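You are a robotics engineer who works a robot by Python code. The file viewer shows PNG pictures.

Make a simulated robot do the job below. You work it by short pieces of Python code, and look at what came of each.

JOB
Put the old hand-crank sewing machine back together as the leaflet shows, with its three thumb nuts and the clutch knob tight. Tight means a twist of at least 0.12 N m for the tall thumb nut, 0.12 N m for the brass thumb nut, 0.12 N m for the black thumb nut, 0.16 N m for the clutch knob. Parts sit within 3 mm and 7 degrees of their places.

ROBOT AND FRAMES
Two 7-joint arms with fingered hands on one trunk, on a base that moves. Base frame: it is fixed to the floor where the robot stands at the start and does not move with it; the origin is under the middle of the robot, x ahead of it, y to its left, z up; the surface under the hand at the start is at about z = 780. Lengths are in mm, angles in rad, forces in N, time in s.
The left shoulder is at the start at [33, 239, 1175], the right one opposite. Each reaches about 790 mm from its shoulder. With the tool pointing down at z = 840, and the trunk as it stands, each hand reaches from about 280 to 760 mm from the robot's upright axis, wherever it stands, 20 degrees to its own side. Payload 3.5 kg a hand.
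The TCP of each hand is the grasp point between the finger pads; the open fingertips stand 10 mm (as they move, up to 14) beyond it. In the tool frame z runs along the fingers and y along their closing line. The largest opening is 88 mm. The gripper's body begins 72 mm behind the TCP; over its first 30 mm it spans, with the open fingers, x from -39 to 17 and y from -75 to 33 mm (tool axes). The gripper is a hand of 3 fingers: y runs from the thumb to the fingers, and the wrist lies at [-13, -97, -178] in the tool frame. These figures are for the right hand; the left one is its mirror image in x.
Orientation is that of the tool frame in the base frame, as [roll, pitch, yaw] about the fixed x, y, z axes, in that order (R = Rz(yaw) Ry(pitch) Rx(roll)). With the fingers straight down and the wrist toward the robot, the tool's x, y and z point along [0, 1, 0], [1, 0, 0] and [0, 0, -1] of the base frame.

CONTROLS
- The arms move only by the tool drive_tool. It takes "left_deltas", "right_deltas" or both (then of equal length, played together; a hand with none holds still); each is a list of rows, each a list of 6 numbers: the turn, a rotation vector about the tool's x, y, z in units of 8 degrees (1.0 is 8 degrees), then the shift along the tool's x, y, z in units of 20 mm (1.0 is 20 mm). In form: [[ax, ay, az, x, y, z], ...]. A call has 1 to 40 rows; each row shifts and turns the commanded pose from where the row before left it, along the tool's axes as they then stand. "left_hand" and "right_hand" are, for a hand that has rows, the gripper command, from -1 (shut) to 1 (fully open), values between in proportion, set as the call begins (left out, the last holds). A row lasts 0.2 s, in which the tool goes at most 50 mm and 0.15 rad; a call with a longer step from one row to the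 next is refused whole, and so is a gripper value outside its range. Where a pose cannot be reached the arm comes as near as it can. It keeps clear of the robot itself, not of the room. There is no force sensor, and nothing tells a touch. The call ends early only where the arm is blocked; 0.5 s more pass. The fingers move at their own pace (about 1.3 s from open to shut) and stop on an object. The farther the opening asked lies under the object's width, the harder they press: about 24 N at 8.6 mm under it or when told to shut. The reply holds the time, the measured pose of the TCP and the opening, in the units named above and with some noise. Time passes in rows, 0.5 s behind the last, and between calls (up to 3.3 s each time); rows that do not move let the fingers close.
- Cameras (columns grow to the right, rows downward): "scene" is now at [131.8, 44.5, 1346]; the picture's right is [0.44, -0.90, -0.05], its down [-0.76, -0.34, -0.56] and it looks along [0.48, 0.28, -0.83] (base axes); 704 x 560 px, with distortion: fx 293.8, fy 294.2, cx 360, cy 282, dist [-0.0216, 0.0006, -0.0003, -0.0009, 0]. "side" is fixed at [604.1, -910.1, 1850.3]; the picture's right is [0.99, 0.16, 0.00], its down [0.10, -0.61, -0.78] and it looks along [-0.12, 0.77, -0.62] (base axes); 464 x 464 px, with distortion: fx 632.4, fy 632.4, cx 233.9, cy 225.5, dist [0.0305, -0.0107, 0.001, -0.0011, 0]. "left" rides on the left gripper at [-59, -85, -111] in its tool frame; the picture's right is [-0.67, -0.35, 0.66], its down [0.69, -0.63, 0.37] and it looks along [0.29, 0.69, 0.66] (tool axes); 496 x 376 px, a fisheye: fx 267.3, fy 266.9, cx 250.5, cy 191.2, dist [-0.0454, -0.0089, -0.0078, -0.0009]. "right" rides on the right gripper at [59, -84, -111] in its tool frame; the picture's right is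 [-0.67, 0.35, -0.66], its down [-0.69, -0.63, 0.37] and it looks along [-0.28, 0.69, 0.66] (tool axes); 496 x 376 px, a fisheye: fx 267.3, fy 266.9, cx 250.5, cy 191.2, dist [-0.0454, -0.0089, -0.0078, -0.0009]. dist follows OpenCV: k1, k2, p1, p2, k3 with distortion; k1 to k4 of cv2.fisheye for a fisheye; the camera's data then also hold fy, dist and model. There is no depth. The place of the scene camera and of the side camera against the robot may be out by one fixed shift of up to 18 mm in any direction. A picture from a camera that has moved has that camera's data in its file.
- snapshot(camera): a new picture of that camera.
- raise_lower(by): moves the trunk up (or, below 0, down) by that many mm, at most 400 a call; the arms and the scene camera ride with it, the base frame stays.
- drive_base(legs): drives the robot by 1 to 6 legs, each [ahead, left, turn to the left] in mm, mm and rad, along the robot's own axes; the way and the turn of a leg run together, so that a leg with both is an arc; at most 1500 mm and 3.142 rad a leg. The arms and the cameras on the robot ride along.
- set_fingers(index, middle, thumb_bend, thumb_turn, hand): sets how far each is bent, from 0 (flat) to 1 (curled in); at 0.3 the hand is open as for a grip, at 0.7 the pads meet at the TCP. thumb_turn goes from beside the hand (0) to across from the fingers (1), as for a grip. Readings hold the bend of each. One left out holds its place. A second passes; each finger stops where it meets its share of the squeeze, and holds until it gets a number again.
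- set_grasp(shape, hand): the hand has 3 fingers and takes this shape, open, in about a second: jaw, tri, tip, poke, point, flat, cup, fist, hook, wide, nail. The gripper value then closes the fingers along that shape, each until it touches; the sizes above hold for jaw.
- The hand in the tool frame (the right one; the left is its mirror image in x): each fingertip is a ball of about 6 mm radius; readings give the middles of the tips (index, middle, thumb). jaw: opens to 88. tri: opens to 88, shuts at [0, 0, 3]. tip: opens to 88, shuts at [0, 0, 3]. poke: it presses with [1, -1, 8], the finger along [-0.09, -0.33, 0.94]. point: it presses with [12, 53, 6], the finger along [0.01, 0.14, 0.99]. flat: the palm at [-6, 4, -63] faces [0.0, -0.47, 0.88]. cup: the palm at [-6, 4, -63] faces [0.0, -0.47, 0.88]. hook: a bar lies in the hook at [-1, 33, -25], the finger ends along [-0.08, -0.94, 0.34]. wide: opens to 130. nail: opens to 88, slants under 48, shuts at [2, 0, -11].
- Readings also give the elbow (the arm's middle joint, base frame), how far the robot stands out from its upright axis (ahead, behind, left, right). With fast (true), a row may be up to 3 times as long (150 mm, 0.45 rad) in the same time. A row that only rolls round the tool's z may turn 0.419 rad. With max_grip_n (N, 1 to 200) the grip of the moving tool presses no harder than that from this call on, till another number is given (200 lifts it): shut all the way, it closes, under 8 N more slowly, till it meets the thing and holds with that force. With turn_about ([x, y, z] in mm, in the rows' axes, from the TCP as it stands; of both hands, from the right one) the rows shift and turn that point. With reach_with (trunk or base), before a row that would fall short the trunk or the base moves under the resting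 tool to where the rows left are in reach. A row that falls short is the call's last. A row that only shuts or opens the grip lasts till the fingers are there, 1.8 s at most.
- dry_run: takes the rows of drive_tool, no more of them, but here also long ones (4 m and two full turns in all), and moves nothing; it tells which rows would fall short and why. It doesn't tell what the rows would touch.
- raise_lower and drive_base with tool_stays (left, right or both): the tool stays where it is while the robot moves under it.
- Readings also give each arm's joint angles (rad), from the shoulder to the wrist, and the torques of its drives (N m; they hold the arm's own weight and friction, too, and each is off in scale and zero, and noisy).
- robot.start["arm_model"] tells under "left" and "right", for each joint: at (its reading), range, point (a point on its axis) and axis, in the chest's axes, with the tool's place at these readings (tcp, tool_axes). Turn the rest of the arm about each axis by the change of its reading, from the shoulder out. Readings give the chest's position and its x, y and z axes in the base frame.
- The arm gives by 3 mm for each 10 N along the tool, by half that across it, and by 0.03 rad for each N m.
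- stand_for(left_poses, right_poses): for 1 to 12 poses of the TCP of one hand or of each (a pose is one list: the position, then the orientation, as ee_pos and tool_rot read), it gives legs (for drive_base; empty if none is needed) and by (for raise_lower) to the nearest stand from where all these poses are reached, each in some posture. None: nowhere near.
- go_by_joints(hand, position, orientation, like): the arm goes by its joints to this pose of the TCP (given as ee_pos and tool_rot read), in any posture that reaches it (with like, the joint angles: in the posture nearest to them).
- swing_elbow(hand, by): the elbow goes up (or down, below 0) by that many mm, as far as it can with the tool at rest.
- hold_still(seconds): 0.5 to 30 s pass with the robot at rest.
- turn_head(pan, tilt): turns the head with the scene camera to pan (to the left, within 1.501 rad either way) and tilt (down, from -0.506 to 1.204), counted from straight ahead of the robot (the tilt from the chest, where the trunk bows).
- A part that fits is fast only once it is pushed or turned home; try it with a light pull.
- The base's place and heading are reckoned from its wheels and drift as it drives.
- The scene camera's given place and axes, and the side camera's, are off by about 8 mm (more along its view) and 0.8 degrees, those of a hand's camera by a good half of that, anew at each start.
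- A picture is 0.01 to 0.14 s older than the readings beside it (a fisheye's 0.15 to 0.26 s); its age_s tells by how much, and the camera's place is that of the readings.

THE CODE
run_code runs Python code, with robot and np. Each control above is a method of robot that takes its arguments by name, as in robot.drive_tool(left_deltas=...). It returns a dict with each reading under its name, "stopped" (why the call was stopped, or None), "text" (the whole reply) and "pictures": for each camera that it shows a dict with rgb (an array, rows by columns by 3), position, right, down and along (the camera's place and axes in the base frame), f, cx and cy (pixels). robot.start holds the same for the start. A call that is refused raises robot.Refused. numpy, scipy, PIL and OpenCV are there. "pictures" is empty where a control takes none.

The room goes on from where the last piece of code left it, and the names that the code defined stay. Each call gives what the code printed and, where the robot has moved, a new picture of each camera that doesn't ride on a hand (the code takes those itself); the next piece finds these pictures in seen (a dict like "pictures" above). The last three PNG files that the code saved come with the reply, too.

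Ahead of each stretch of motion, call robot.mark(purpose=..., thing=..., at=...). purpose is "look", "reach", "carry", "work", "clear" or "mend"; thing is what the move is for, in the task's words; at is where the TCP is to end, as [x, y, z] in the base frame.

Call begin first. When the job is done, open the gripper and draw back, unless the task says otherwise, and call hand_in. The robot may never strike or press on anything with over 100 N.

Request:
begin()

```text
The code runs in /workdir/runs/start0.
clock: 0.0
left_ee_pos: [329.8, 452.8, 1196.2]
left_tool_rot: [-3.141, 0.001, 1.572]
left_width: 87.7
left_shape: jaw
left_bend: [0.3, 0.3, 0.3, 0.97]
left_fingertips: [[-5.3, 48.4, 1.6], [8.8, 49.8, 2.5], [-0.2, -49.8, 0.8]]
left_joint angles: [-0.604, 1.571, 1.363, 2.021, 2.313, -1.861, 0.953]
left_joint torques: [2.0, 8.35, 5.17, -1.4, 0.05, 0.13, 0.02]
left_elbow: [5.2, 537.9, 1215.3]
right_ee_pos: [459.4, 44.0, 1194.5]
right_tool_rot: [-3.14, -0.001, 1.571]
right_width: 87.7
right_shape: jaw
right_bend: [0.3, 0.3, 0.3, 0.97]
right_fingertips: [[4.8, 49.0, 2.1], [-9.0, 49.9, 2.8], [0.2, -49.6, 0.4]]
right_joint angles: [2.278, 0.668, -1.478, 1.689, -2.105, 1.721, -2.145]
right_joint torques: [10.17, 3.81, 5.47, -3.45, -0.29, -0.08, -0.05]
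right_elbow: [302.6, -250.9, 1382.1]
trunk travel left (down, up): [-250.0, 205.0]
robot x, y, heading: [-1.2, 1.2, -0.0]
stands out: [524.0, 230.0, 606.0, 312.0]
chest position: [5.5, 2.0, 1172.8]
chest axes: [[0.9935, -0.0002, -0.1136], [0.0, 1.0, -0.0018], [0.1136, 0.0018, 0.9935]]
head pan, tilt: [0.459, 0.874]
at 0 s; pictures: scene, side
```

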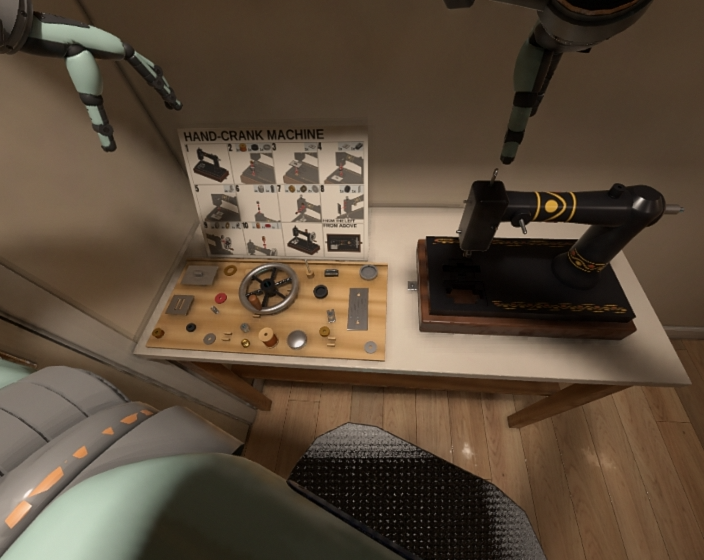

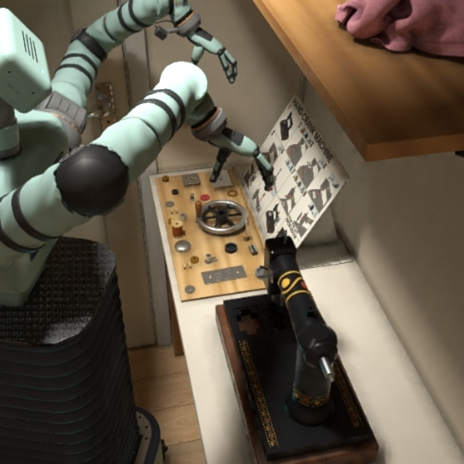

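```python
import numpy as np, cv2, json
from PIL import Image
print(robot.start.keys())
P=robot.start['pictures']
for k,v in P.items():
    print(k,{a:(b if a!='rgb' else b.shape) for a,b in v.items()})
def save(img,name,box=None,s=1):
    if box is not None: img=img[box[1]:box[3],box[0]:box[2]]
    im=Image.fromarray(np.ascontiguousarray(img))
    if s!=1: im=im.resize((int(im.width*s),int(im.height*s)),Image.LANCZOS)
    im.save(name)
save(P['scene']['rgb'],'a.png',(130,110,410,370),4)
l=robot.snapshot(camera='left'); r=robot.snapshot(camera='right')
print(l.keys())
save(l['pictures']['left']['rgb'],'l.png',None,2)
save(r['pictures']['right']['rgb'],'r.png',None,2)
print(json.dumps(robot.start['arm_model']))
print([m for m in dir(robot) if not m.startswith('_')])
```

```text
dict_keys(['stopped', 'text', 'clock', 'left_ee_pos', 'left_tool_rot', 'left_width', 'left_shape', 'left_bend', 'left_fingertips', 'left_joint angles', 'left_joint torques', 'left_elbow', 'right_ee_pos', 'right_tool_rot', 'right_width', 'right_shape', 'right_bend', 'right_fingertips', 'right_joint angles', 'right_joint torques', 'right_elbow', 'trunk travel left (down, up)', 'robot x, y, heading', 'stands out', 'chest position', 'chest axes', 'head pan, tilt', 'pictures', 'arm_model'])
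scene {'position': array([ 131.8,   44.5, 1346. ]), 'right': array([ 0.4403, -0.8965, -0.0488]), 'down': array([-0.7558, -0.3408, -0.559 ]), 'along': array([ 0.4846,  0.283 , -0.8277]), 'f': 293.8, 'cx': 360.0, 'cy': 282.0, 'fy': 294.2, 'dist': array([-0.0216,  0.0006, -0.0003, -0.0009,  0.    ]), 'model': 'radial', 'age_s': 0.127, 'rgb': (560, 704, 3)}
right {'position': array([ 375.9,  103.3, 1307.3]), 'right': array([ 0.3492, -0.6696,  0.6554]), 'down': array([-0.6303, -0.6854, -0.3646]), 'along': array([ 0.6934, -0.2858, -0.6614]), 'f': 267.3, 'cx': 250.5, 'cy': 191.2, 'fy': 266.9, 'dist': array([-0.0454, -0.0089, -0.0078, -0.0009]), 'model': 'fisheye', 'age_s': 0.247, 'rgb': (376, 496, 3)}
left {'position': array([ 247. ,  395.1, 1306. ]), 'right': array([-0.35  , -0.6707, -0.6539]), 'down': array([-0.6302,  0.6851, -0.3653]), 'along': array([ 0.6931,  0.2841, -0.6626]), 'f': 267.3, 'cx': 250.5, 'cy': 191.2, 'fy': 266.9, 'dist': array([-0.0454, -0.0089, -0.0078, -0.0009]), 'model': 'fisheye', 'age_s': 0.221, 'rgb': (376, 496, 3)}
side {'position': array([ 604.1, -910.1, 1850.3]), 'right': array([0.9878, 0.1555, 0.    ]), 'down': array([ 0.0966, -0.6137, -0.7836]), 'along': array([-0.1219,  0.774 , -0.6213]), 'f': 632.4, 'cx': 233.9, 'cy': 225.5, 'fy': 632.4, 'dist': array([ 0.0305, -0.0107,  0.001 , -0.0011,  0.    ]), 'model': 'radial', 'age_s': 0.131, 'rgb': (464, 464, 3)}
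dict_keys(['stopped', 'text', 'taken', 'pictures'])
{"left": {"at": [-0.60336, 1.57062, 1.36275, 2.02196, 2.31221, -1.85982, 0.95225], "range": [[-1.15192, 2.96706], [-0.40143, 2.56563], [-2.56563, 2.56563], [0.03491, 2.51327], [-2.86234, 2.86234], [-2.86234, 2.86234], [-3.00197, 3.00197]], "point": [[37.5, 170.9, 1.3], [26.2, 237.3, 4.8], [11.0, 326.2, 9.4], [-4.2, 536.1, 40.6], [64.5, 530.3, 107.4], [201.0, 461.3, 227.3], [238.9, 461.4, 187.5]], "axis": [[0.0008, -0.9548, -0.2972], [0.8244, 0.1688, -0.5402], [0.1681, -0.9844, -0.0511], [0.6951, 0.1551, -0.702], [-0.7024, 0.3549, -0.617], [-0.8558, -0.502, -0.1252], [-0.6893, -0.0019, 0.7245]], "slides": [false, false, false, false, false, false, false], "tcp": [317.6, 449.0, 61.7], "tool_axes": [[-0.0002, 1.0, 0.0025], [0.9934, -0.0001, 0.1145], [0.1145, 0.0025, -0.9934]]}, "right": {"at": [2.27748, 0.66759, -1.47882, 1.6893, -2.10399, 1.72159, -2.14431], "range": [[-1.15192, 2.96706], [-0.40143, 2.56563], [-2.56563, 2.56563], [0.03491, 2.51327], [-2.86234, 2.86234], [-2.86234, 2.86234], [-3.00197, 3.00197]], "point": [[37.6, -175.1, 0.7], [52.7, -232.8, 32.0], [116.7, -247.8, 94.0], [272.1, -254.4, 239.1], [304.8, -165.3, 252.9], [329.5, 27.2, 240.2], [367.4, 27.3, 200.4]], "axis": [[-0.0004, -0.9559, 0.2938], [0.6508, -0.2233, -0.7257], [0.7084, -0.1653, 0.6862], [-0.6731, 0.1342, 0.7272], [0.127, 0.9898, -0.065], [-0.1834, 0.4722, -0.8622], [0.6887, 0.0029, -0.725]], "slides": [false, false, false, false, false, false, false], "tcp": [446.0, 40.5, 74.6], "tool_axes": [[-0.0011, 1.0, 0.003], [0.9935, 0.0007, 0.1137], [0.1137, 0.0031, -0.9935]]}}
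['Refused', 'start']
at 0 s; pictures: a.png, l.png, r.png
```

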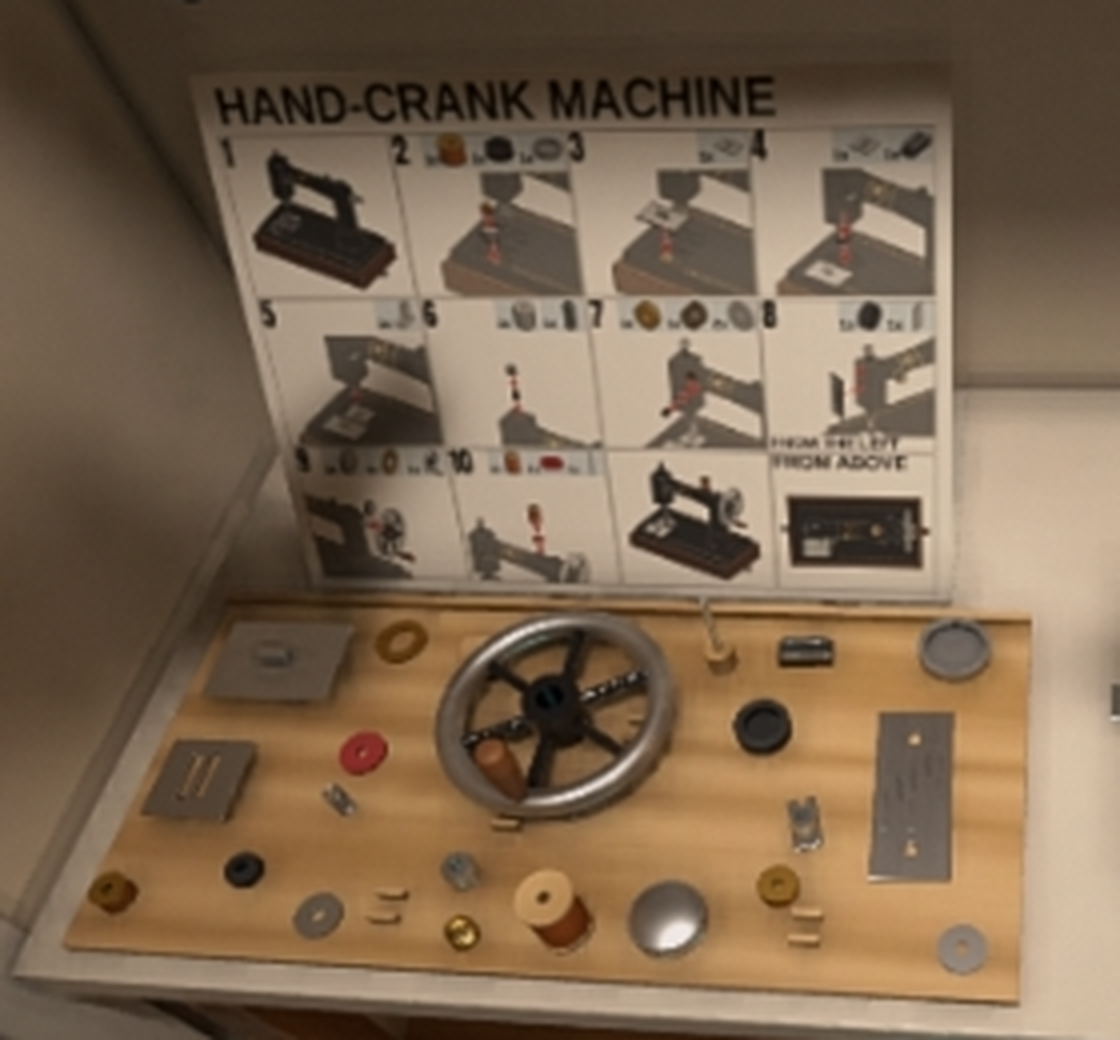

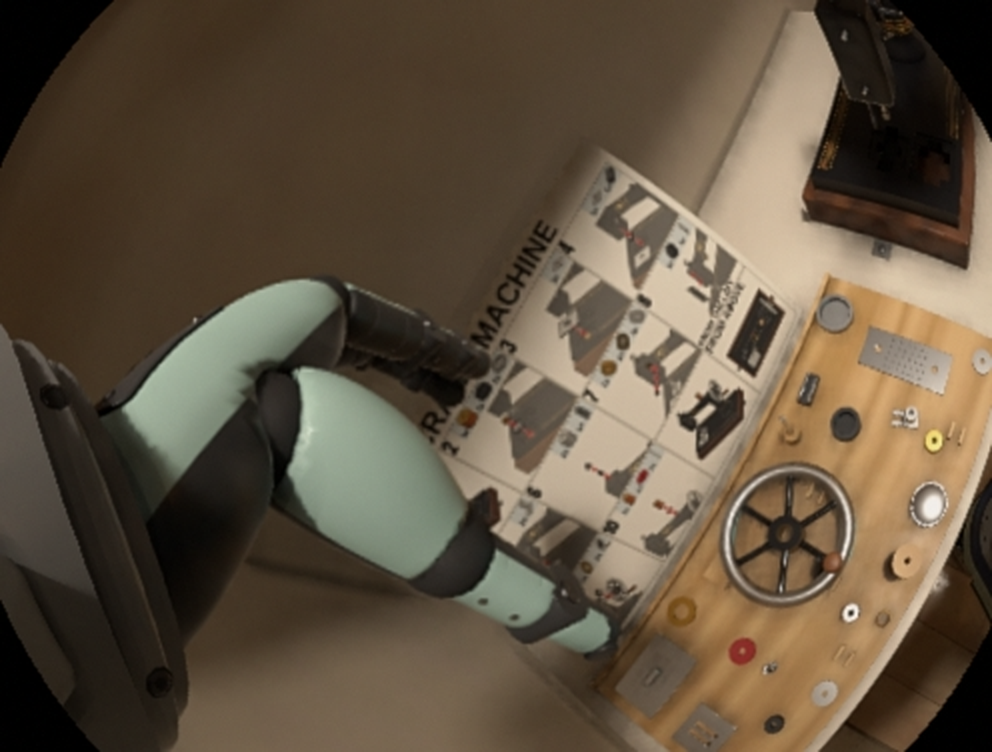

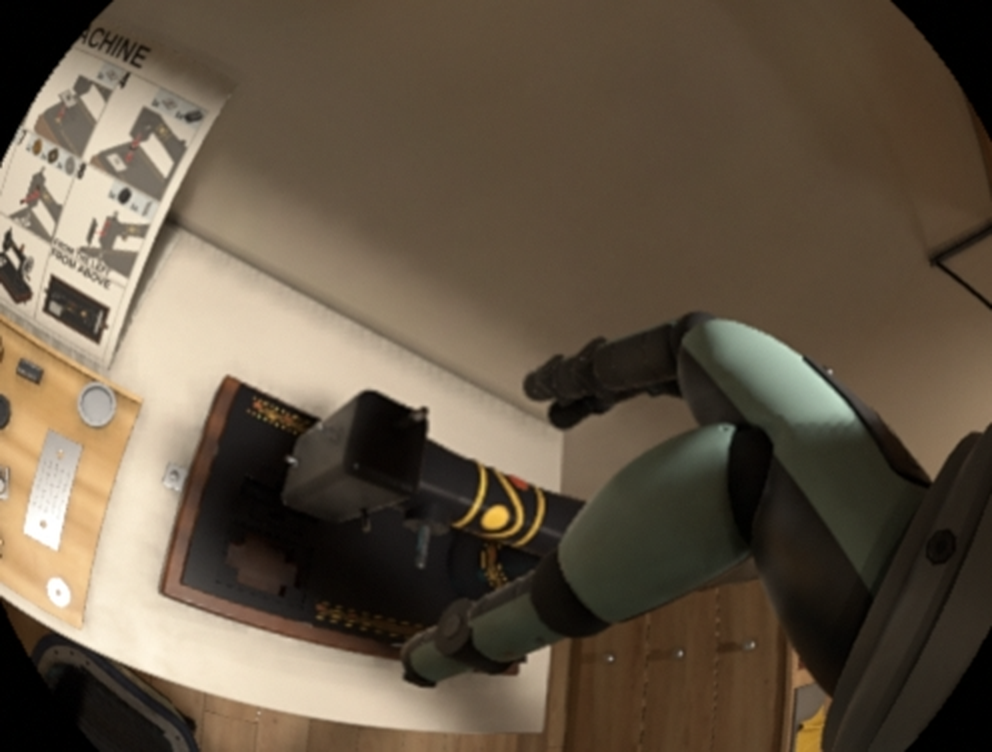

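```python
import time, os
print(os.getcwd())
from scipy.spatial.transform import Rotation as Rot
np.set_printoptions(precision=2,suppress=True,linewidth=150)
def camR(c): return np.array([c['right'],c['down'],c['along']]).T
def K(c): return np.array([[c['f'],0,c['cx']],[0,c['fy'],c['cy']],[0,0,1.]])
def proj(c,X):
    X=np.atleast_2d(np.array(X,float)); Y=(X-c['position'])@camR(c)
    if c['model']=='fisheye':
        r=np.hypot(Y[:,0],Y[:,1]); th=np.arctan2(r,Y[:,2]); k=c['dist']
        td=th*(1+k[0]*th**2+k[1]*th**4+k[2]*th**6+k[3]*th**8)
        s=td/np.maximum(r,1e-9)
        return np.stack([c['f']*Y[:,0]*s+c['cx'],c['fy']*Y[:,1]*s+c['cy']],1)
    x=Y[:,0]/Y[:,2]; y=Y[:,1]/Y[:,2]; k1,k2,p1,p2,k3=c['dist']; r2=x*x+y*y
    d=1+k1*r2+k2*r2**2+k3*r2**3
    xd=x*d+2*p1*x*y+p2*(r2+2*x*x); yd=y*d+p1*(r2+2*y*y)+2*p2*x*y
    return np.stack([c['f']*xd+c['cx'],c['fy']*yd+c['cy']],1)
def ray(c,uv):
    uv=np.atleast_2d(np.array(uv,float))
    if c['model']=='fisheye':
        x=(uv[:,0]-c['cx'])/c['f']; y=(uv[:,1]-c['cy'])/c['fy']; td=np.hypot(x,y); th=td.copy(); k=c['dist']
        for i in range(30):
            f=th*(1+k[0]*th**2+k[1]*th**4+k[2]*th**6+k[3]*th**8)-td
            df=1+3*k[0]*th**2+5*k[1]*th**4+7*k[2]*th**6+9*k[3]*th**8
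            th=th-f/df
        s=np.sin(th)/np.maximum(td,1e-9); d=np.stack([x*s,y*s,np.cos(th)],1)
    else:
        p=cv2.undistortPointsIter(uv.reshape(-1,1,2),K(c),np.array(c['dist']),None,None,(cv2.TERM_CRITERIA_COUNT,50,0)).reshape(-1,2)
        d=np.c_[p,np.ones(len(p))]; d/=np.linalg.norm(d,axis=1,keepdims=True)
    return d@camR(c).T
def onz(c,uv,z):
    d=ray(c,uv); t=(z-c['position'][2])/d[:,2]; return c['position']+d*t[:,None]
def onplane(c,uv,p0,n):
    d=ray(c,uv); n=np.array(n,float); t=((np.array(p0)-c['position'])@n)/(d@n); return c['position']+d*t[:,None]
def tri(obs):
    A=np.zeros((3,3)); b=np.zeros(3)
    for c,uv in obs:
        d=ray(c,uv)[0]; M=np.eye(3)-np.outer(d,d); A+=M; b+=M@c['position']
    X=np.linalg.solve(A,b)
    return X,[ (proj(c,X)[0]-np.array(uv)).round(1) for c,uv in obs]
def snap(cam,n=1):
    cs=[robot.snapshot(camera=cam)['pictures'][cam] for i in range(n)]
    c=dict(cs[-1]); c['rgb']=np.mean([x['rgb'].astype(float) for x in cs],0)
    for k in ['position','right','down','along']: c[k]=np.mean([x[k] for x in cs],0)
    c['rgb']=np.clip(c['rgb']+.5,0,255).astype(np.uint8)
    return c
def warp(c,o,ex,ey,w,h,s):
    u,v=np.meshgrid(np.arange(int(w*s))/s,np.arange(int(h*s))/s)
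    X=np.array(o,float)+u.reshape(-1,1)*np.array(ex,float)+v.reshape(-1,1)*np.array(ey,float)
    p=proj(c,X).reshape(u.shape+(2,)).astype(np.float32)
    return cv2.remap(c['rgb'],p[...,0],p[...,1],cv2.INTER_CUBIC)
t=time.time()
S0={k:snap(k,6) for k in ['scene','side','left','right']}
print(time.time()-t)
a=robot.snapshot(camera='scene'); print(a['text'],a['taken'])
save(S0['scene']['rgb'],'a.png',(395,155,704,360),4)
save(S0['side']['rgb'],'b.png',(140,80,400,464),3)
save(S0['scene']['rgb'],'c.png',(135,250,400,370),5)
```

```text
/workdir/runs/start0
37.602492809295654
taken
at 0 s; pictures: a.png, b.png, c.png
```

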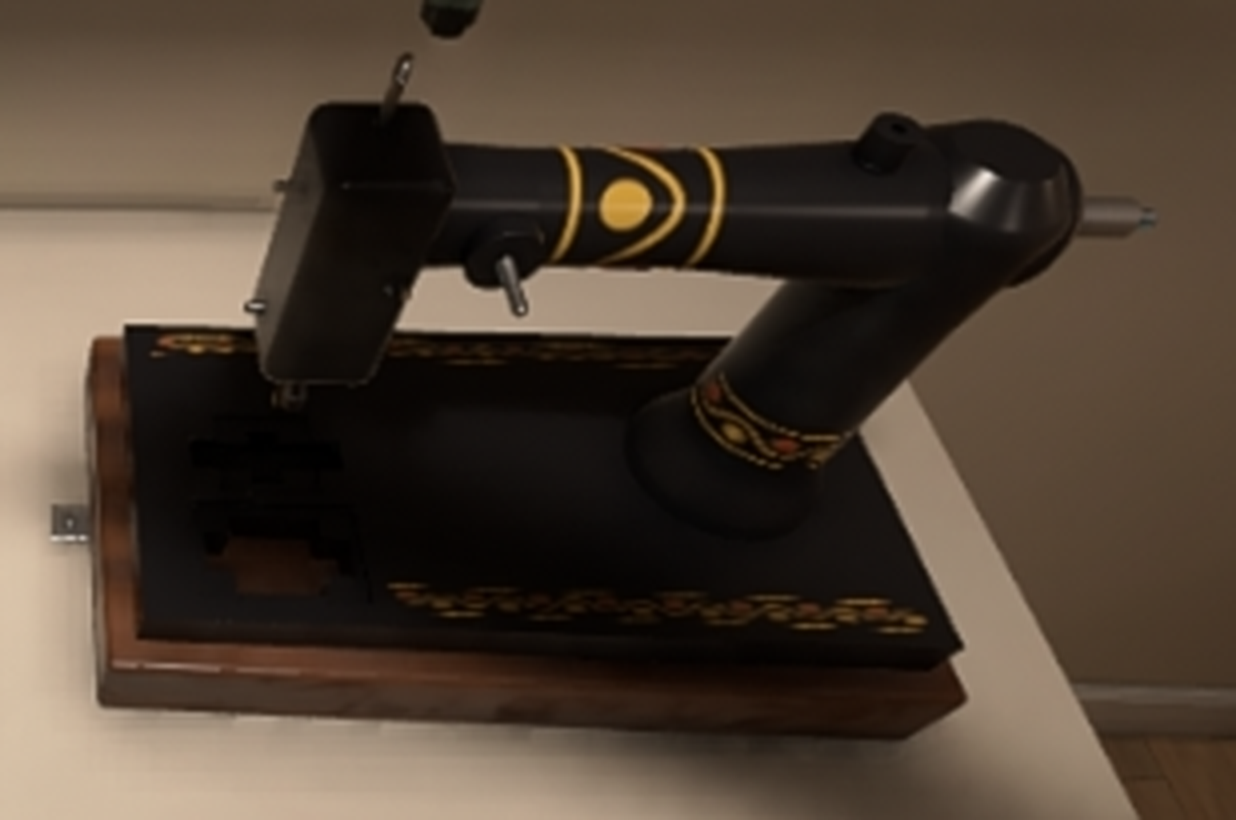

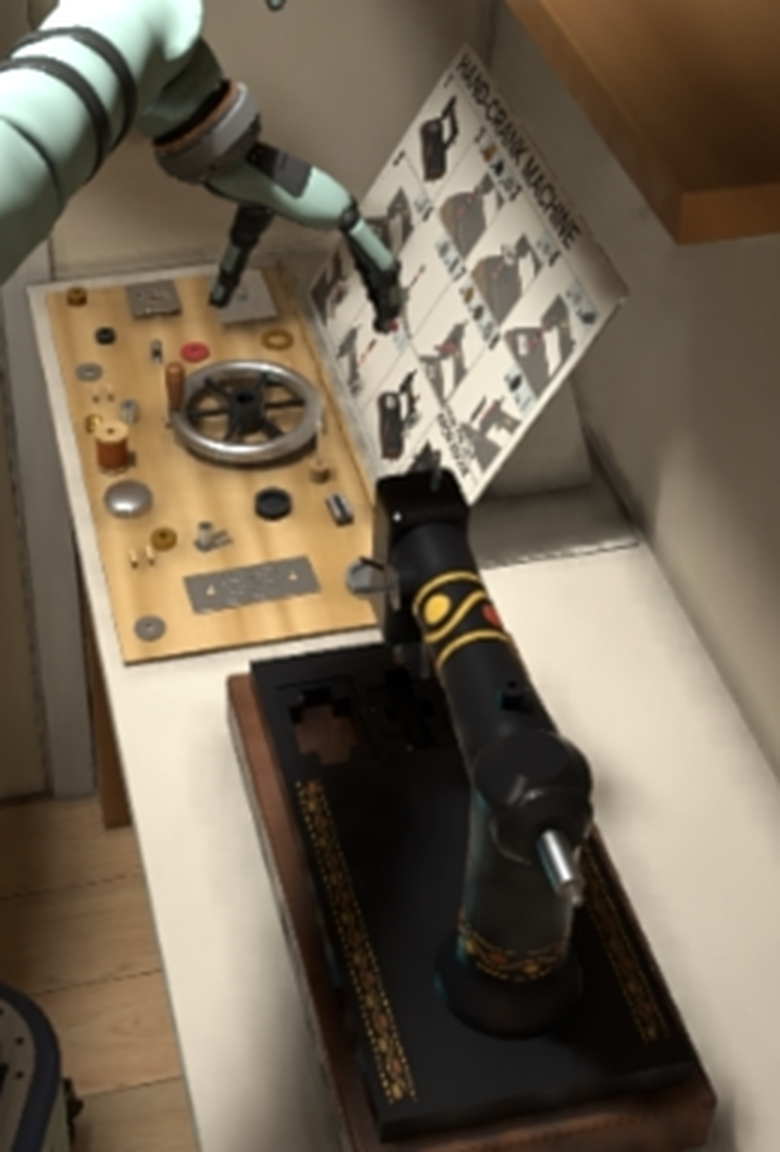

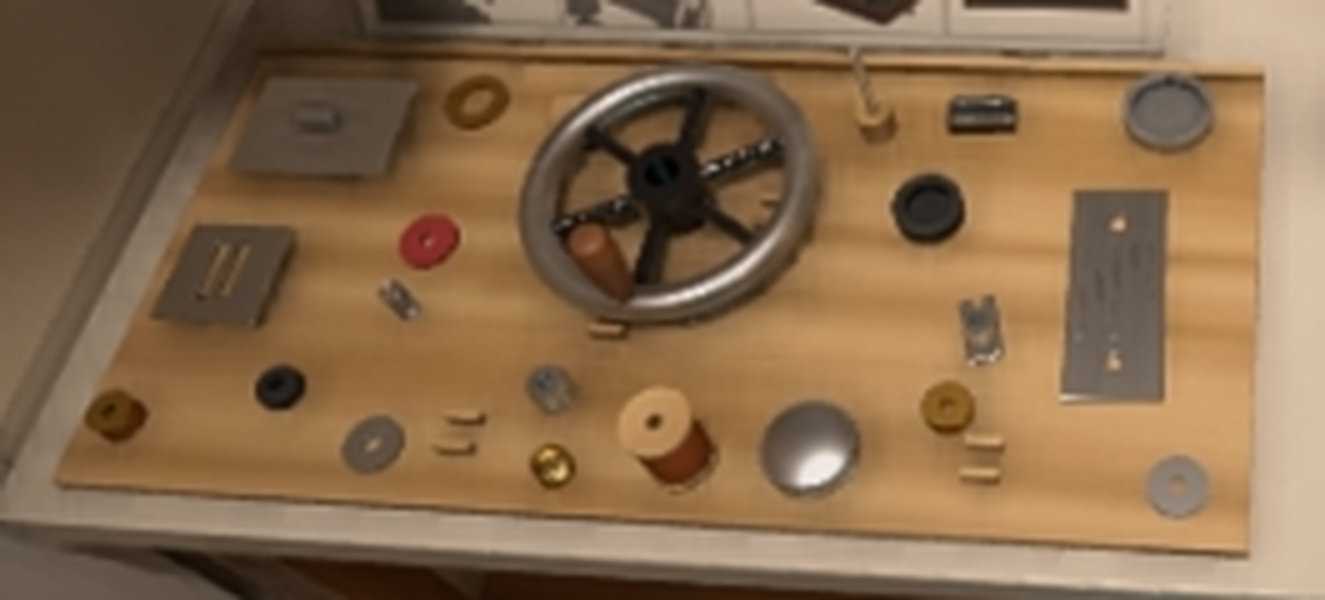

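```python
def grid(img,o,ex,ey,w,h,s,step=50,lab=(0,1)):
    img=img.copy()
    o=np.array(o,float); ex=np.array(ex,float); ey=np.array(ey,float)
    ax=np.argmax(abs(ex)); ay=np.argmax(abs(ey))
    for v in np.arange(-3000,3000,step):
        u=(v-o[ax])/ex[ax]
        if 0<=u<w:
            cv2.line(img,(int(u*s),0),(int(u*s),12),(0,255,255),1); cv2.putText(img,str(int(v)),(int(u*s)+2,22),0,.4,(0,255,255),1)
            for v2 in np.arange(-3000,3000,step):
                t=(v2-o[ay])/ey[ay]
                if 0<=t<h: cv2.drawMarker(img,(int(u*s),int(t*s)),(0,255,255),0,5,1)
        u=(v-o[ay])/ey[ay]
        if 0<=u<h:
            cv2.line(img,(0,int(u*s)),(12,int(u*s)),(0,255,255),1); cv2.putText(img,str(int(v)),(14,int(u*s)+4),0,.4,(0,255,255),1)
    return img
def top(c,x0,x1,y0,y1,z,s,step=50,g=1.0):
    o=[x1,y1,z]; im=warp(c,o,[0,-1,0],[-1,0,0],y1-y0,x1-x0,s)
    if g!=1: im=(255*(im/255.)**g).astype(np.uint8)
    return grid(im,o,[0,-1,0],[-1,0,0],y1-y0,x1-x0,s,step) if step else im
save(top(S0['scene'],200,800,-400,800,785,1.1),'a.png')
save(top(S0['side'],200,800,-400,800,785,1.1),'b.png')
save(top(S0['left'],200,800,-400,800,785,1.1),'c.png')
```

```text
at 0 s; pictures: a.png, b.png, c.png
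```

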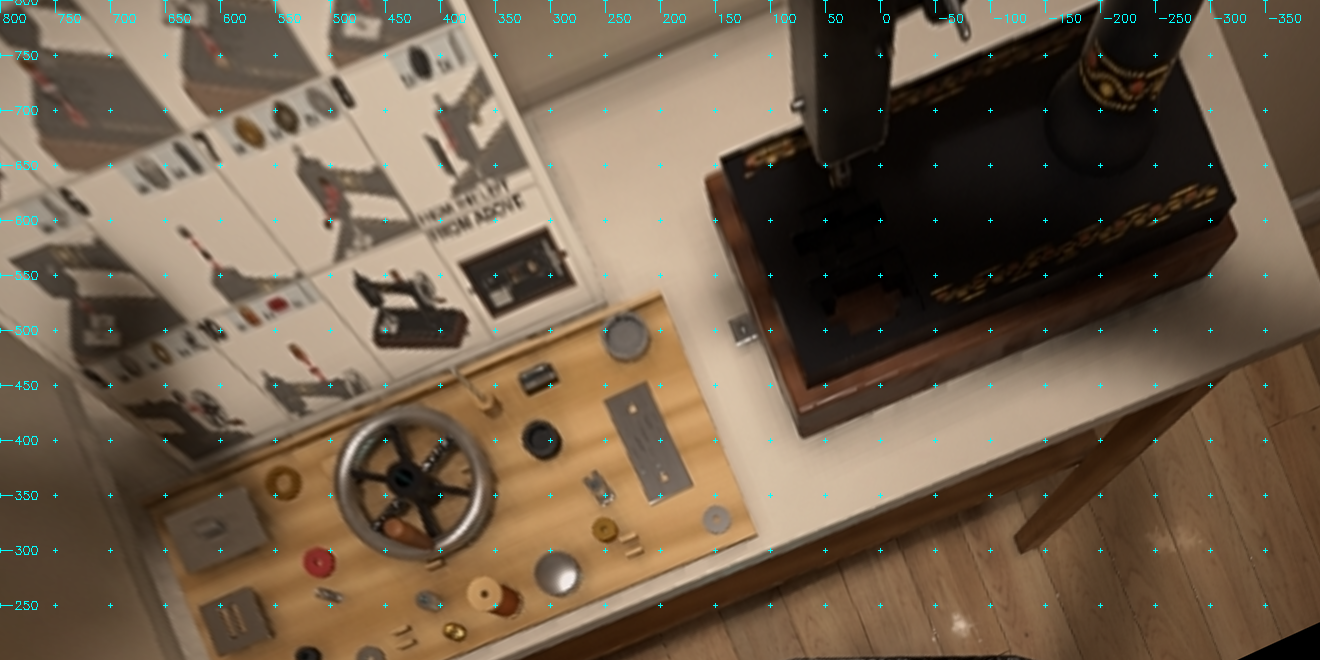

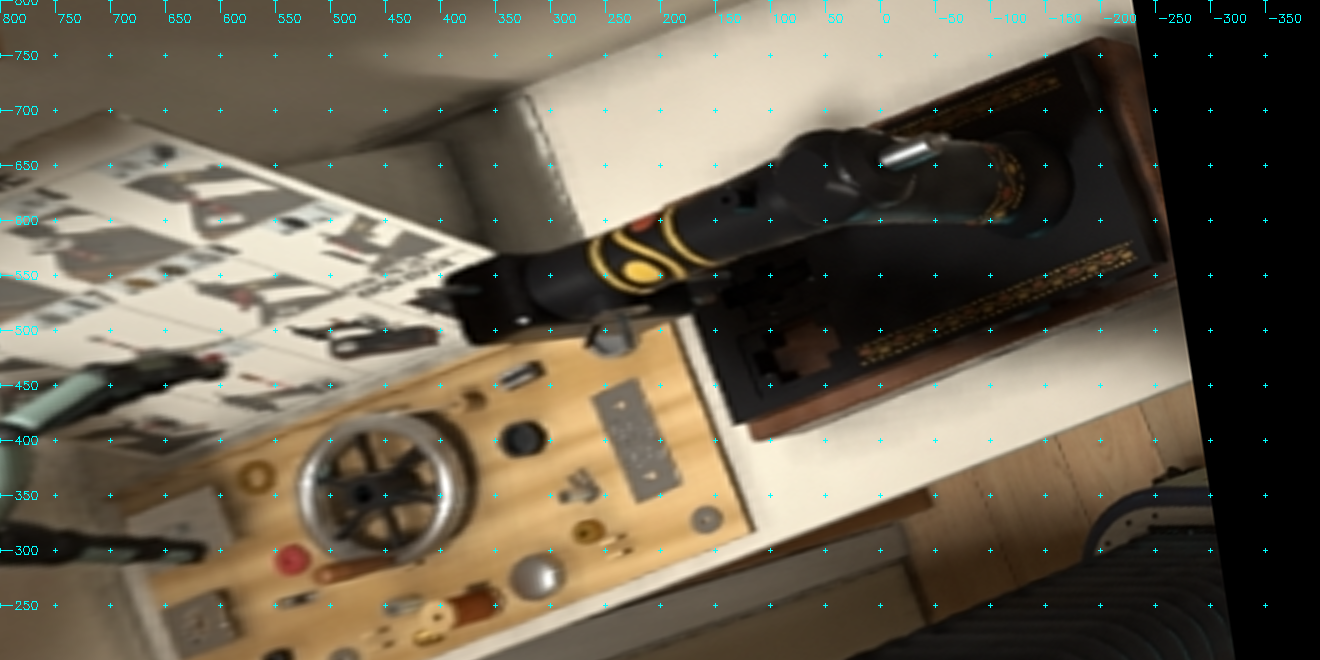

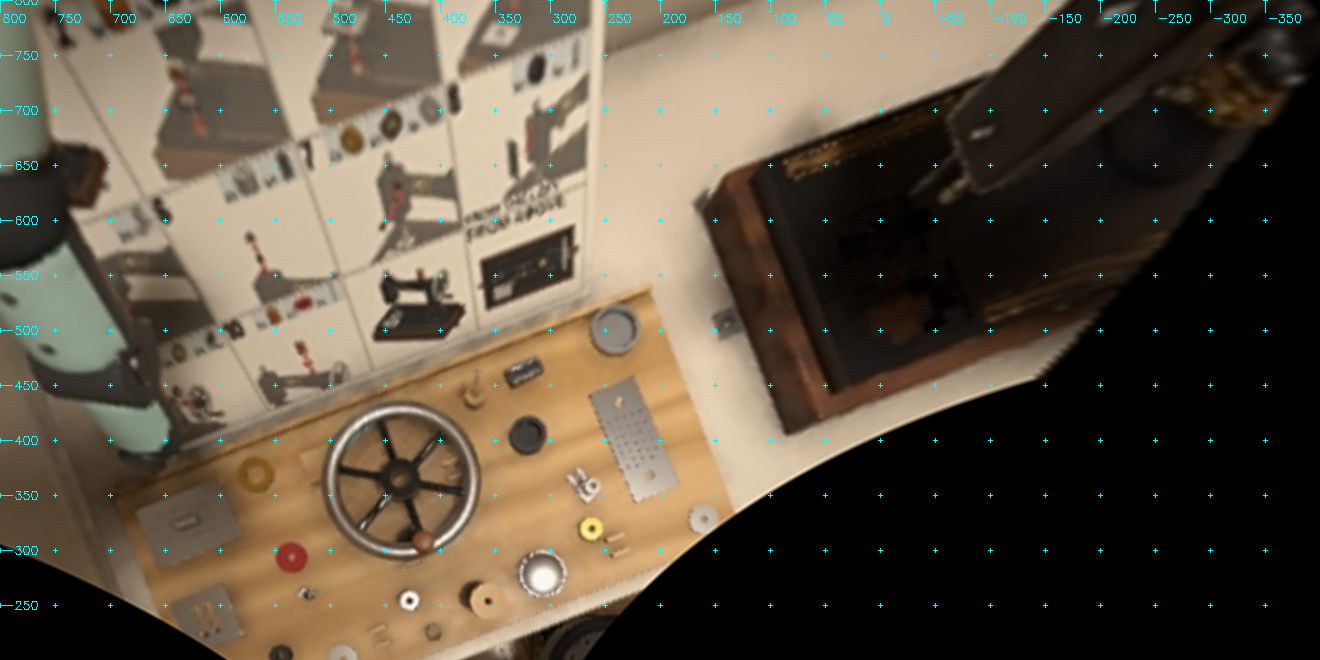

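```python
def gam(im,g): return (255*(im/255.)**g).astype(np.uint8)
def zoom(c,box,s,g=1.0,step=10,pts=None):
    img=c['rgb'] if isinstance(c,dict) else c
    x0,y0,x1,y1=box
    # pixel centre u maps to (u-x0)*s
    M=np.array([[1/s,0,x0],[0,1/s,y0]],float)
    im=cv2.warpAffine(img,M,(int((x1-x0)*s),int((y1-y0)*s)),flags=cv2.INTER_CUBIC|cv2.WARP_INVERSE_MAP)
    if g!=1: im=gam(im,g)
    im=np.ascontiguousarray(im)
    if step:
        for u in range(int(np.ceil(x0/step))*step,int(x1),step):
            cv2.line(im,(int((u-x0)*s),0),(int((u-x0)*s),6),(0,255,255),1); cv2.putText(im,str(u),(int((u-x0)*s)-10,18),0,.38,(0,255,255),1)
            for v in range(int(np.ceil(y0/step))*step,int(y1),step):
                cv2.circle(im,(int((u-x0)*s),int((v-y0)*s)),1,(0,255,255),-1)
        for v in range(int(np.ceil(y0/step))*step,int(y1),step):
            cv2.line(im,(0,int((v-y0)*s)),(6,int((v-y0)*s)),(0,255,255),1); cv2.putText(im,str(v),(8,int((v-y0)*s)+4),0,.38,(0,255,255),1)
    if pts is not None:
        for p in np.atleast_2d(pts): cv2.drawMarker(im,(int(round((p[0]-x0)*s)),int(round((p[1]-y0)*s))),(255,0,255),0,7,1)
    return im
save(zoom(S0['scene'],(0,0,704,560),2,0.6,50),'a.png')
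save(zoom(S0['side'],(0,0,464,464),2.5,0.7,50),'b.png')
```

```text
at 0 s; pictures: a.png, b.png
```

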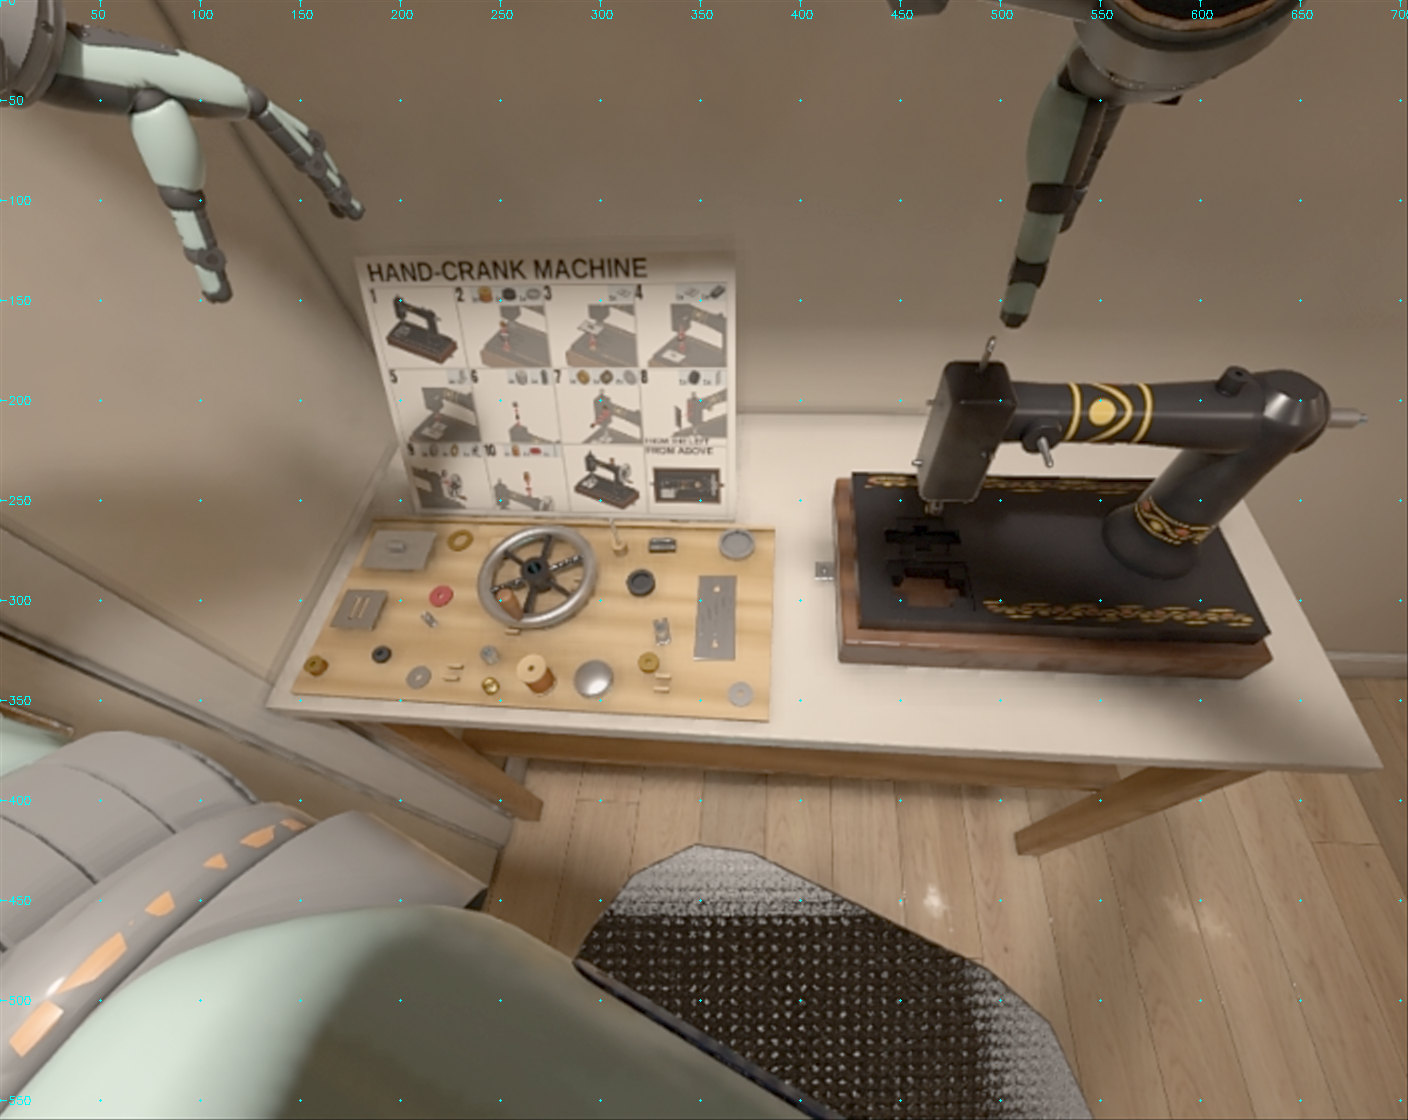

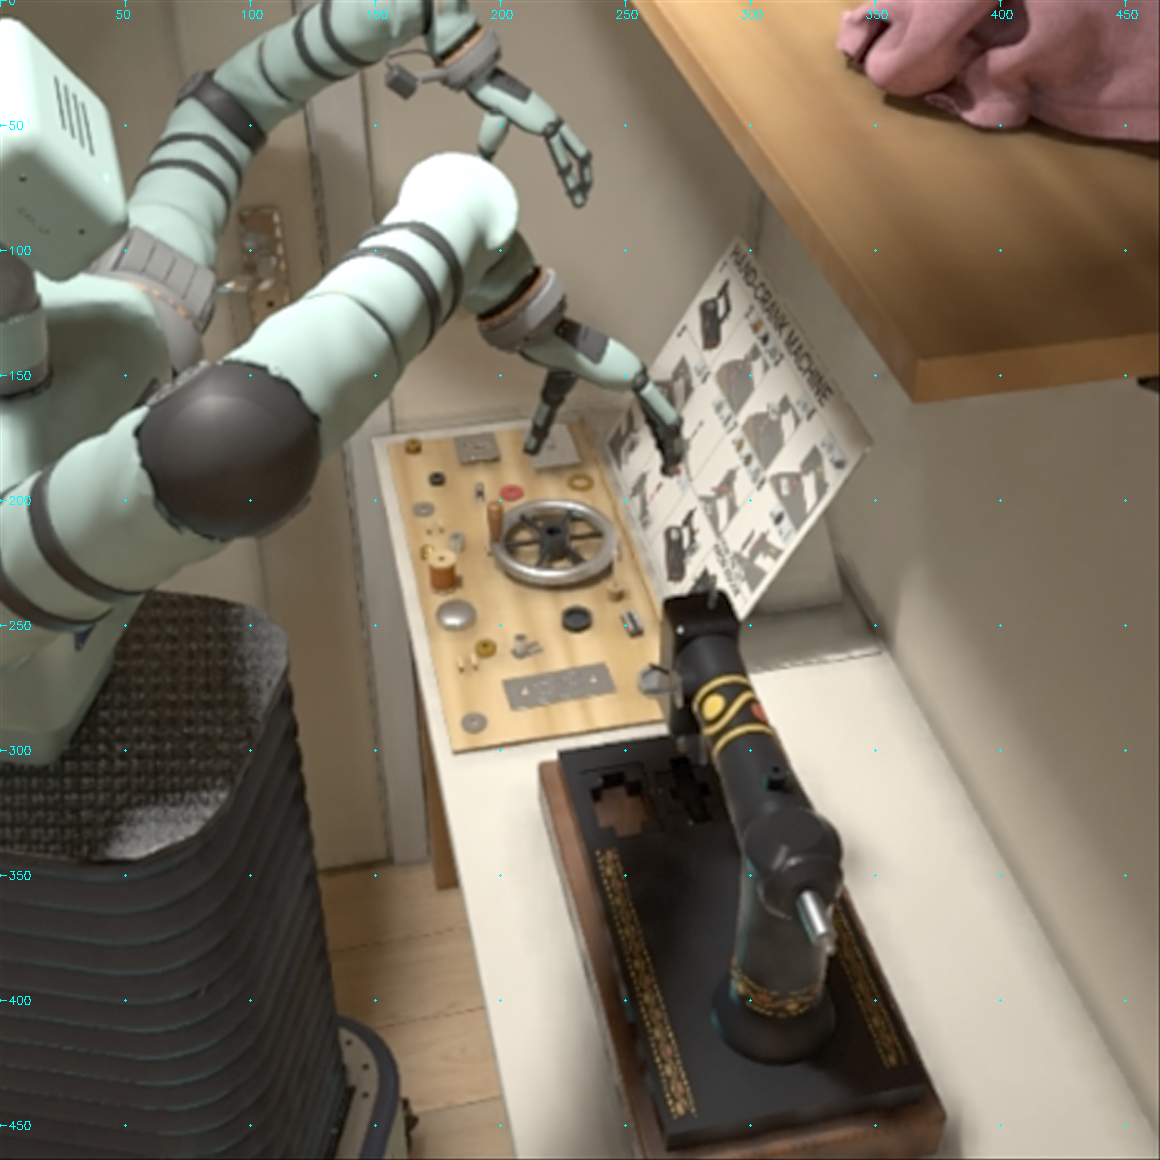

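```python
TH=0.358
Rt=np.array([[np.sin(TH),np.cos(TH),0],[-np.cos(TH),np.sin(TH),0],[0,0,1]])  # columns u,v,z
def uvz(X): return np.array(X)@Rt
sc,sd,lf,rt=S0['scene'],S0['side'],S0['left'],S0['right']
def T(name,obs):
    X,r=tri(obs); print(name,X,uvz(X),r)
T('leaf TL',[(sc,(178,129)),(sd,(295,95)),])
T('leaf TR',[(sc,(368,125)),(sd,(349,177)),(lf,(299,73))])
T('leaf BL',[(sc,(208,258)),(sd,(243,180))])
T('leaf BR',[(sc,(367,260)),(lf,(400,157))])
T('tray FR',[(sc,(384.5,360)),(sd,(181.5,300.5))])
T('tray FL',[(sc,(146,346)),(sd,(155,176.5))])
T('tray BR',[(sc,(387.5,264)),(lf,(414.5,138)),(rt,(70.5,200))])
T('table FL',[(sc,(134,353)),(sd,(149,175))])
T('bed FL',[(sc,(430,314)),(sd,(223,301))])
T('bed FR',[(sc,(635,316)),(sd,(267,454))])
T('shaft end',[(sc,(683,209)),(sd,(331,378))])
T('top stud',[(sc,(496,169)),(sd,(286,234)),(rt,(211.5,205))])
T('tension stud',[(sc,(525,233)),(sd,(260,267)),(rt,(210,282))])
T('spool hole',[(sc,(619.5,187)),(sd,(311,309))])
T('door handle',[(sc,(30,364)),(sd,(115,120))])
for n,c,p in [('floor left wall',sc,(253,424)),('floor left wall',sc,(262,385)),('floor left wall sd',sd,(160,347)),('floor left wall sd',sd,(135,348)),('back wall floor',sc,(690,338)),('leg L',sc,(270,410)),('leg R',sc,(510,427))]:
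    X=onz(c,p,0)[0]; print(n,uvz(X))
for n,c,p in [('table FR',sc,(691,384)),('table back',sc,(400,207)),('table back',sd,(420,390)),('wall left at table',sd,(190,168))]:
    X=onz(c,p,780)[0]; print(n,uvz(X))
for v in (500,550,600):
    X=onplane(sd,(366,144),Rt@np.array([0,v,0]),Rt[:,1])[0]; X2=onplane(sd,(366,161),Rt@np.array([0,v,0]),Rt[:,1])[0]; print('shelf corner if v',uvz(X),uvz(X2))
print('shelf at wall',uvz(onplane(sd,(464,151),Rt@np.array([0,775,0]),Rt[:,1])[0]))
for k in ['left_elbow','left_ee_pos','right_ee_pos','right_elbow']: print(k,uvz(robot.start[k]))
```

```text
leaf TL [ 521.78  706.15 1030.02] [-478.55  736.13 1030.02] [array([-2.8, -3.5]), array([-0.4,  2.9])]
leaf TR [ 673.69  313.08 1031.05] [ -57.17  740.68 1031.05] [array([-1.7, -1.6]), array([-1.9,  3.9]), array([-2.8, -1.7])]
leaf BL [381.69 651.4  765.66] [-476.36  585.74  765.66] [array([-1.5, -3. ]), array([-1.4,  2.5])]
leaf BR [549.3  261.35 750.58] [-52.3  606.05 750.58] [array([ 0.2, -0. ]), array([-0.1,  0.1])]
tray FR [316.48 112.71 787.41] [  5.33 335.91 787.41] [array([-0.2, -1.2]), array([-0.9,  0.5])]
tray FL [134.54 556.52 816.73] [-474.09  321.01  816.73] [array([-0.9, -4.7]), array([-2.5,  2.3])]
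tray BR [543.29 205.74 771.44] [ -2.32 580.94 771.44] [array([-1.1, -0.3]), array([-0.1,  0. ]), array([1.1, 0.9])]
table FL [112.37 572.62 809.97] [-496.94  305.89  809.97] [array([-0.7, -4.2]), array([-2.2,  2. ])]
bed FL [420.68  65.94 844.47] [ 85.65 417.11 844.47] [array([-0.8, -3.4]), array([-2.4,  1.9])]
bed FR [ 565.56 -283.99  844.78] [464.16 430.19 844.78] [array([0.3, 0.7]), array([ 0.6, -0.4])]
shaft end [ 657.18 -242.76 1017.19] [ 457.64  530.45 1017.19] [array([-0.3, -1. ]), array([-0.8,  0.8])]
top stud [ 555.05   40.67 1076.7 ] [ 156.4   534.11 1076.7 ] [array([ 2.3, -1.8]), array([-0.7,  0.8]), array([-2.9, -1.2])]
tension stud [ 504.17  -23.32 1030.97] [ 198.5   464.04 1030.97] [array([ 0.6, -7.9]), array([-5.6,  4.7]), array([-1.9, -3.1])]
spool hole [ 615.09 -130.69 1054.39] [ 337.93  530.3  1054.39] [array([-0.4, -1.5]), array([-0.9,  1.1])]
door handle [  57.83  483.68 1027.45] [-432.75  223.65 1027.45] [array([ -3.7, -13.6]), array([-4.6,  4.8])]
floor left wall [-534.55  281.6     0.  ]
floor left wall [-541.65  444.92    0.  ]
floor left wall sd [-553.26  292.43    0.  ]
floor left wall sd [-567.56  199.56    0.  ]
back wall floor [1451.29  821.51    0.  ]
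leg L [-476.    343.56    0.  ]
leg R [534.95 366.09   0.  ]
table FR [569.72 332.31 780.  ]
table back [ 26.21 775.53 780.  ]
table back [348.1  781.98 780.  ]
wall left at table [-564.29  442.25  780.  ]
shelf corner if v [ 524.99  500.   1501.47] [ 531.26  500.   1484.14]
shelf corner if v [ 418.5   550.   1432.55] [ 426.    550.   1411.81]
shelf corner if v [ 312.    600.   1363.64] [ 320.74  600.   1339.47]
shelf at wall [ 296.26  775.   1320.19]
left_elbow [-501.97  193.35 1215.3 ]
left_ee_pos [-308.53  467.55 1196.2 ]
right_ee_pos [ 119.76  445.69 1194.5 ]
right_elbow [ 341.02  195.5  1382.1 ]
at 0 s; pictures: none, as the robot has not moved
```

```python
AM=robot.start['arm_model']
def rv(w): return Rot.from_rotvec(w).as_matrix()
def rpy(r): return Rot.from_euler('xyz',r).as_matrix()
def torpy(R): return Rot.from_matrix(R).as_euler('xyz')
def ortho(R):
    U,_,V=np.linalg.svd(R); return U@V
_AM={h:dict(at=np.array(AM[h]['at']),rng=np.array(AM[h]['range']),pt=np.array(AM[h]['point']),ax=np.array(AM[h]['axis'])/np.linalg.norm(AM[h]['axis'],axis=1,keepdims=True),tcp=np.array(AM[h]['tcp']),R=ortho(np.array(AM[h]['tool_axes']).T)) for h in AM}
def rod(a,t):
    x,y,z=a; Kx=np.array([[0,-z,y],[z,0,-x],[-y,x,0]]); return np.eye(3)+np.sin(t)*Kx+(1-np.cos(t))*Kx@Kx
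def fk(h,q,cp=np.zeros(3),cR=np.eye(3)):
    m=_AM[h]; R=cR.copy(); p=np.array(cp,float); pts=[];axs=[]
    for i in range(7):
        pts.append(R@m['pt'][i]+p); axs.append(R@m['ax'][i])
        Ri=rod(m['ax'][i],q[i]-m['at'][i]); p=p+R@(m['pt'][i]-Ri@m['pt'][i]); R=R@Ri
    return R@m['tcp']+p,R@m['R'],np.array(pts),np.array(axs)
def jac(p,pts,axs): return np.vstack([np.cross(axs,p-pts).T,axs.T])
def logR(R): return Rot.from_matrix(R).as_rotvec()
def ik(h,pd,Rd,q0,cp,cR,it=60,mg=0.03):
    q=np.array(q0,float); lo=_AM[h]['rng'][:,0]+mg; hi=_AM[h]['rng'][:,1]-mg
    for i in range(it):
        p,R,pts,axs=fk(h,q,cp,cR); e=np.r_[(pd-p)/300,logR(Rd@R.T)]
        if np.linalg.norm(e)<1e-3: return q,True,pts
        J=jac(p,pts,axs); J[:3]/=300
        free=np.ones(7,bool)
        for k in range(3):
            Jf=J*free; dq=Jf.T@np.linalg.solve(Jf@Jf.T+2e-3*np.eye(6),e)
            bad=((q<=lo)&(dq<0))|((q>=hi)&(dq>0))
            if not bad.any(): break
            free&=~bad
        dq*=min(1,0.4/np.abs(dq).max()); q=np.clip(q+dq,lo,hi)
    return q,False,pts
st=robot.start
def chest(st): return np.array(st['chest position']),ortho(np.array(st['chest axes']).T)
cp,cR=chest(st)
for h in ['left','right']:
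    p,R,pts,axs=fk(h,st[h+'_joint angles'],cp,cR); print(p,st[h+'_ee_pos'],torpy(R),st[h+'_tool_rot'],pts[3],st[h+'_elbow'])
    print((pts-p)@R); print(axs@R)
T('bellows corner',[(sc,(348,422)),(sd,(112,246))])
print(uvz(onz(sc,[(348,422),(377,426),(495,485),(526,513),(287,480)],800)))
print(onz(sc,[(348,422),(377,426),(495,485),(526,513),(287,480)],800))
print(onz(sd,[(114,255),(112,270),(90,325),(60,343),(160,440),(140,408)],800))
print(onz(sd,[(160,440),(140,408)],250))
```

```text
[ 327.98  451.26 1197.18] [329.8, 452.8, 1196.2] [-3.14 -0.    1.57] [-3.141, 0.001, 1.572] [   5.97  538.16 1212.77] [5.2, 537.9, 1215.3]
[[-278.15 -285.29   27.61]
 [-211.73 -296.08   22.99]
 [-122.81 -310.58   16.86]
 [  87.16 -321.95  -15.47]
 [  81.5  -246.11  -74.05]
 [  12.74  -96.87 -177.83]
 [  12.73  -63.78 -133.95]]
[[-0.96 -0.03  0.29]
 [ 0.17  0.76  0.63]
 [-0.98  0.16  0.07]
 [ 0.15  0.61  0.78]
 [ 0.35 -0.77  0.53]
 [-0.5  -0.86  0.03]
 [ 0.   -0.6  -0.8 ]]
[ 457.29   42.71 1196.89] [459.4, 44.0, 1194.5] [ 3.14 -0.    1.57] [-3.14, -0.001, 1.571] [ 302.87 -252.11 1380.06] [302.6, -250.9, 1382.1]
[[-215.07 -414.82   26.04]
 [-272.69 -396.32   -3.53]
 [-287.65 -325.64  -57.81]
 [-294.16 -154.59 -184.09]
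 [-205.09 -120.36 -193.79]
 [ -12.68  -96.92 -177.81]
 [ -12.74  -63.8  -133.96]]
[[-0.95  0.03 -0.3 ]
 [-0.23  0.56  0.79]
 [-0.16  0.78 -0.6 ]
 [ 0.14 -0.58 -0.8 ]
 [ 0.99  0.12  0.08]
 [ 0.47 -0.28  0.84]
 [-0.    0.6   0.8 ]]
bellows corner [171.22 102.33 945.79] [-35.85 196.22 945.79] [array([ 0., -1.]), array([-0.5,  0.2])]
[[ -50.36  215.58  800.  ]
 [  -0.65  213.83  800.  ]
 [ 183.68  147.17  800.  ]
 [ 223.58  116.18  800.  ]
 [-135.88  123.15  800.  ]]
[[ 184.26  122.71  800.  ]
 [ 200.05   75.53  800.  ]
 [ 202.2  -120.47  800.  ]
 [ 187.16 -168.7   800.  ]
 [  67.73  170.42  800.  ]]
[[ 118.14  233.22  800.  ]
 [ 130.23  178.56  800.  ]
 [ 137.27   -3.24  800.  ]
 [  90.85  -63.02  800.  ]
 [ 362.14 -259.33  800.  ]
 [ 306.15 -197.03  800.  ]]
[[235.43  81.45 250.  ]
 [150.13 176.38 250.  ]]
at 0 s; pictures: none, as the robot has not moved
```

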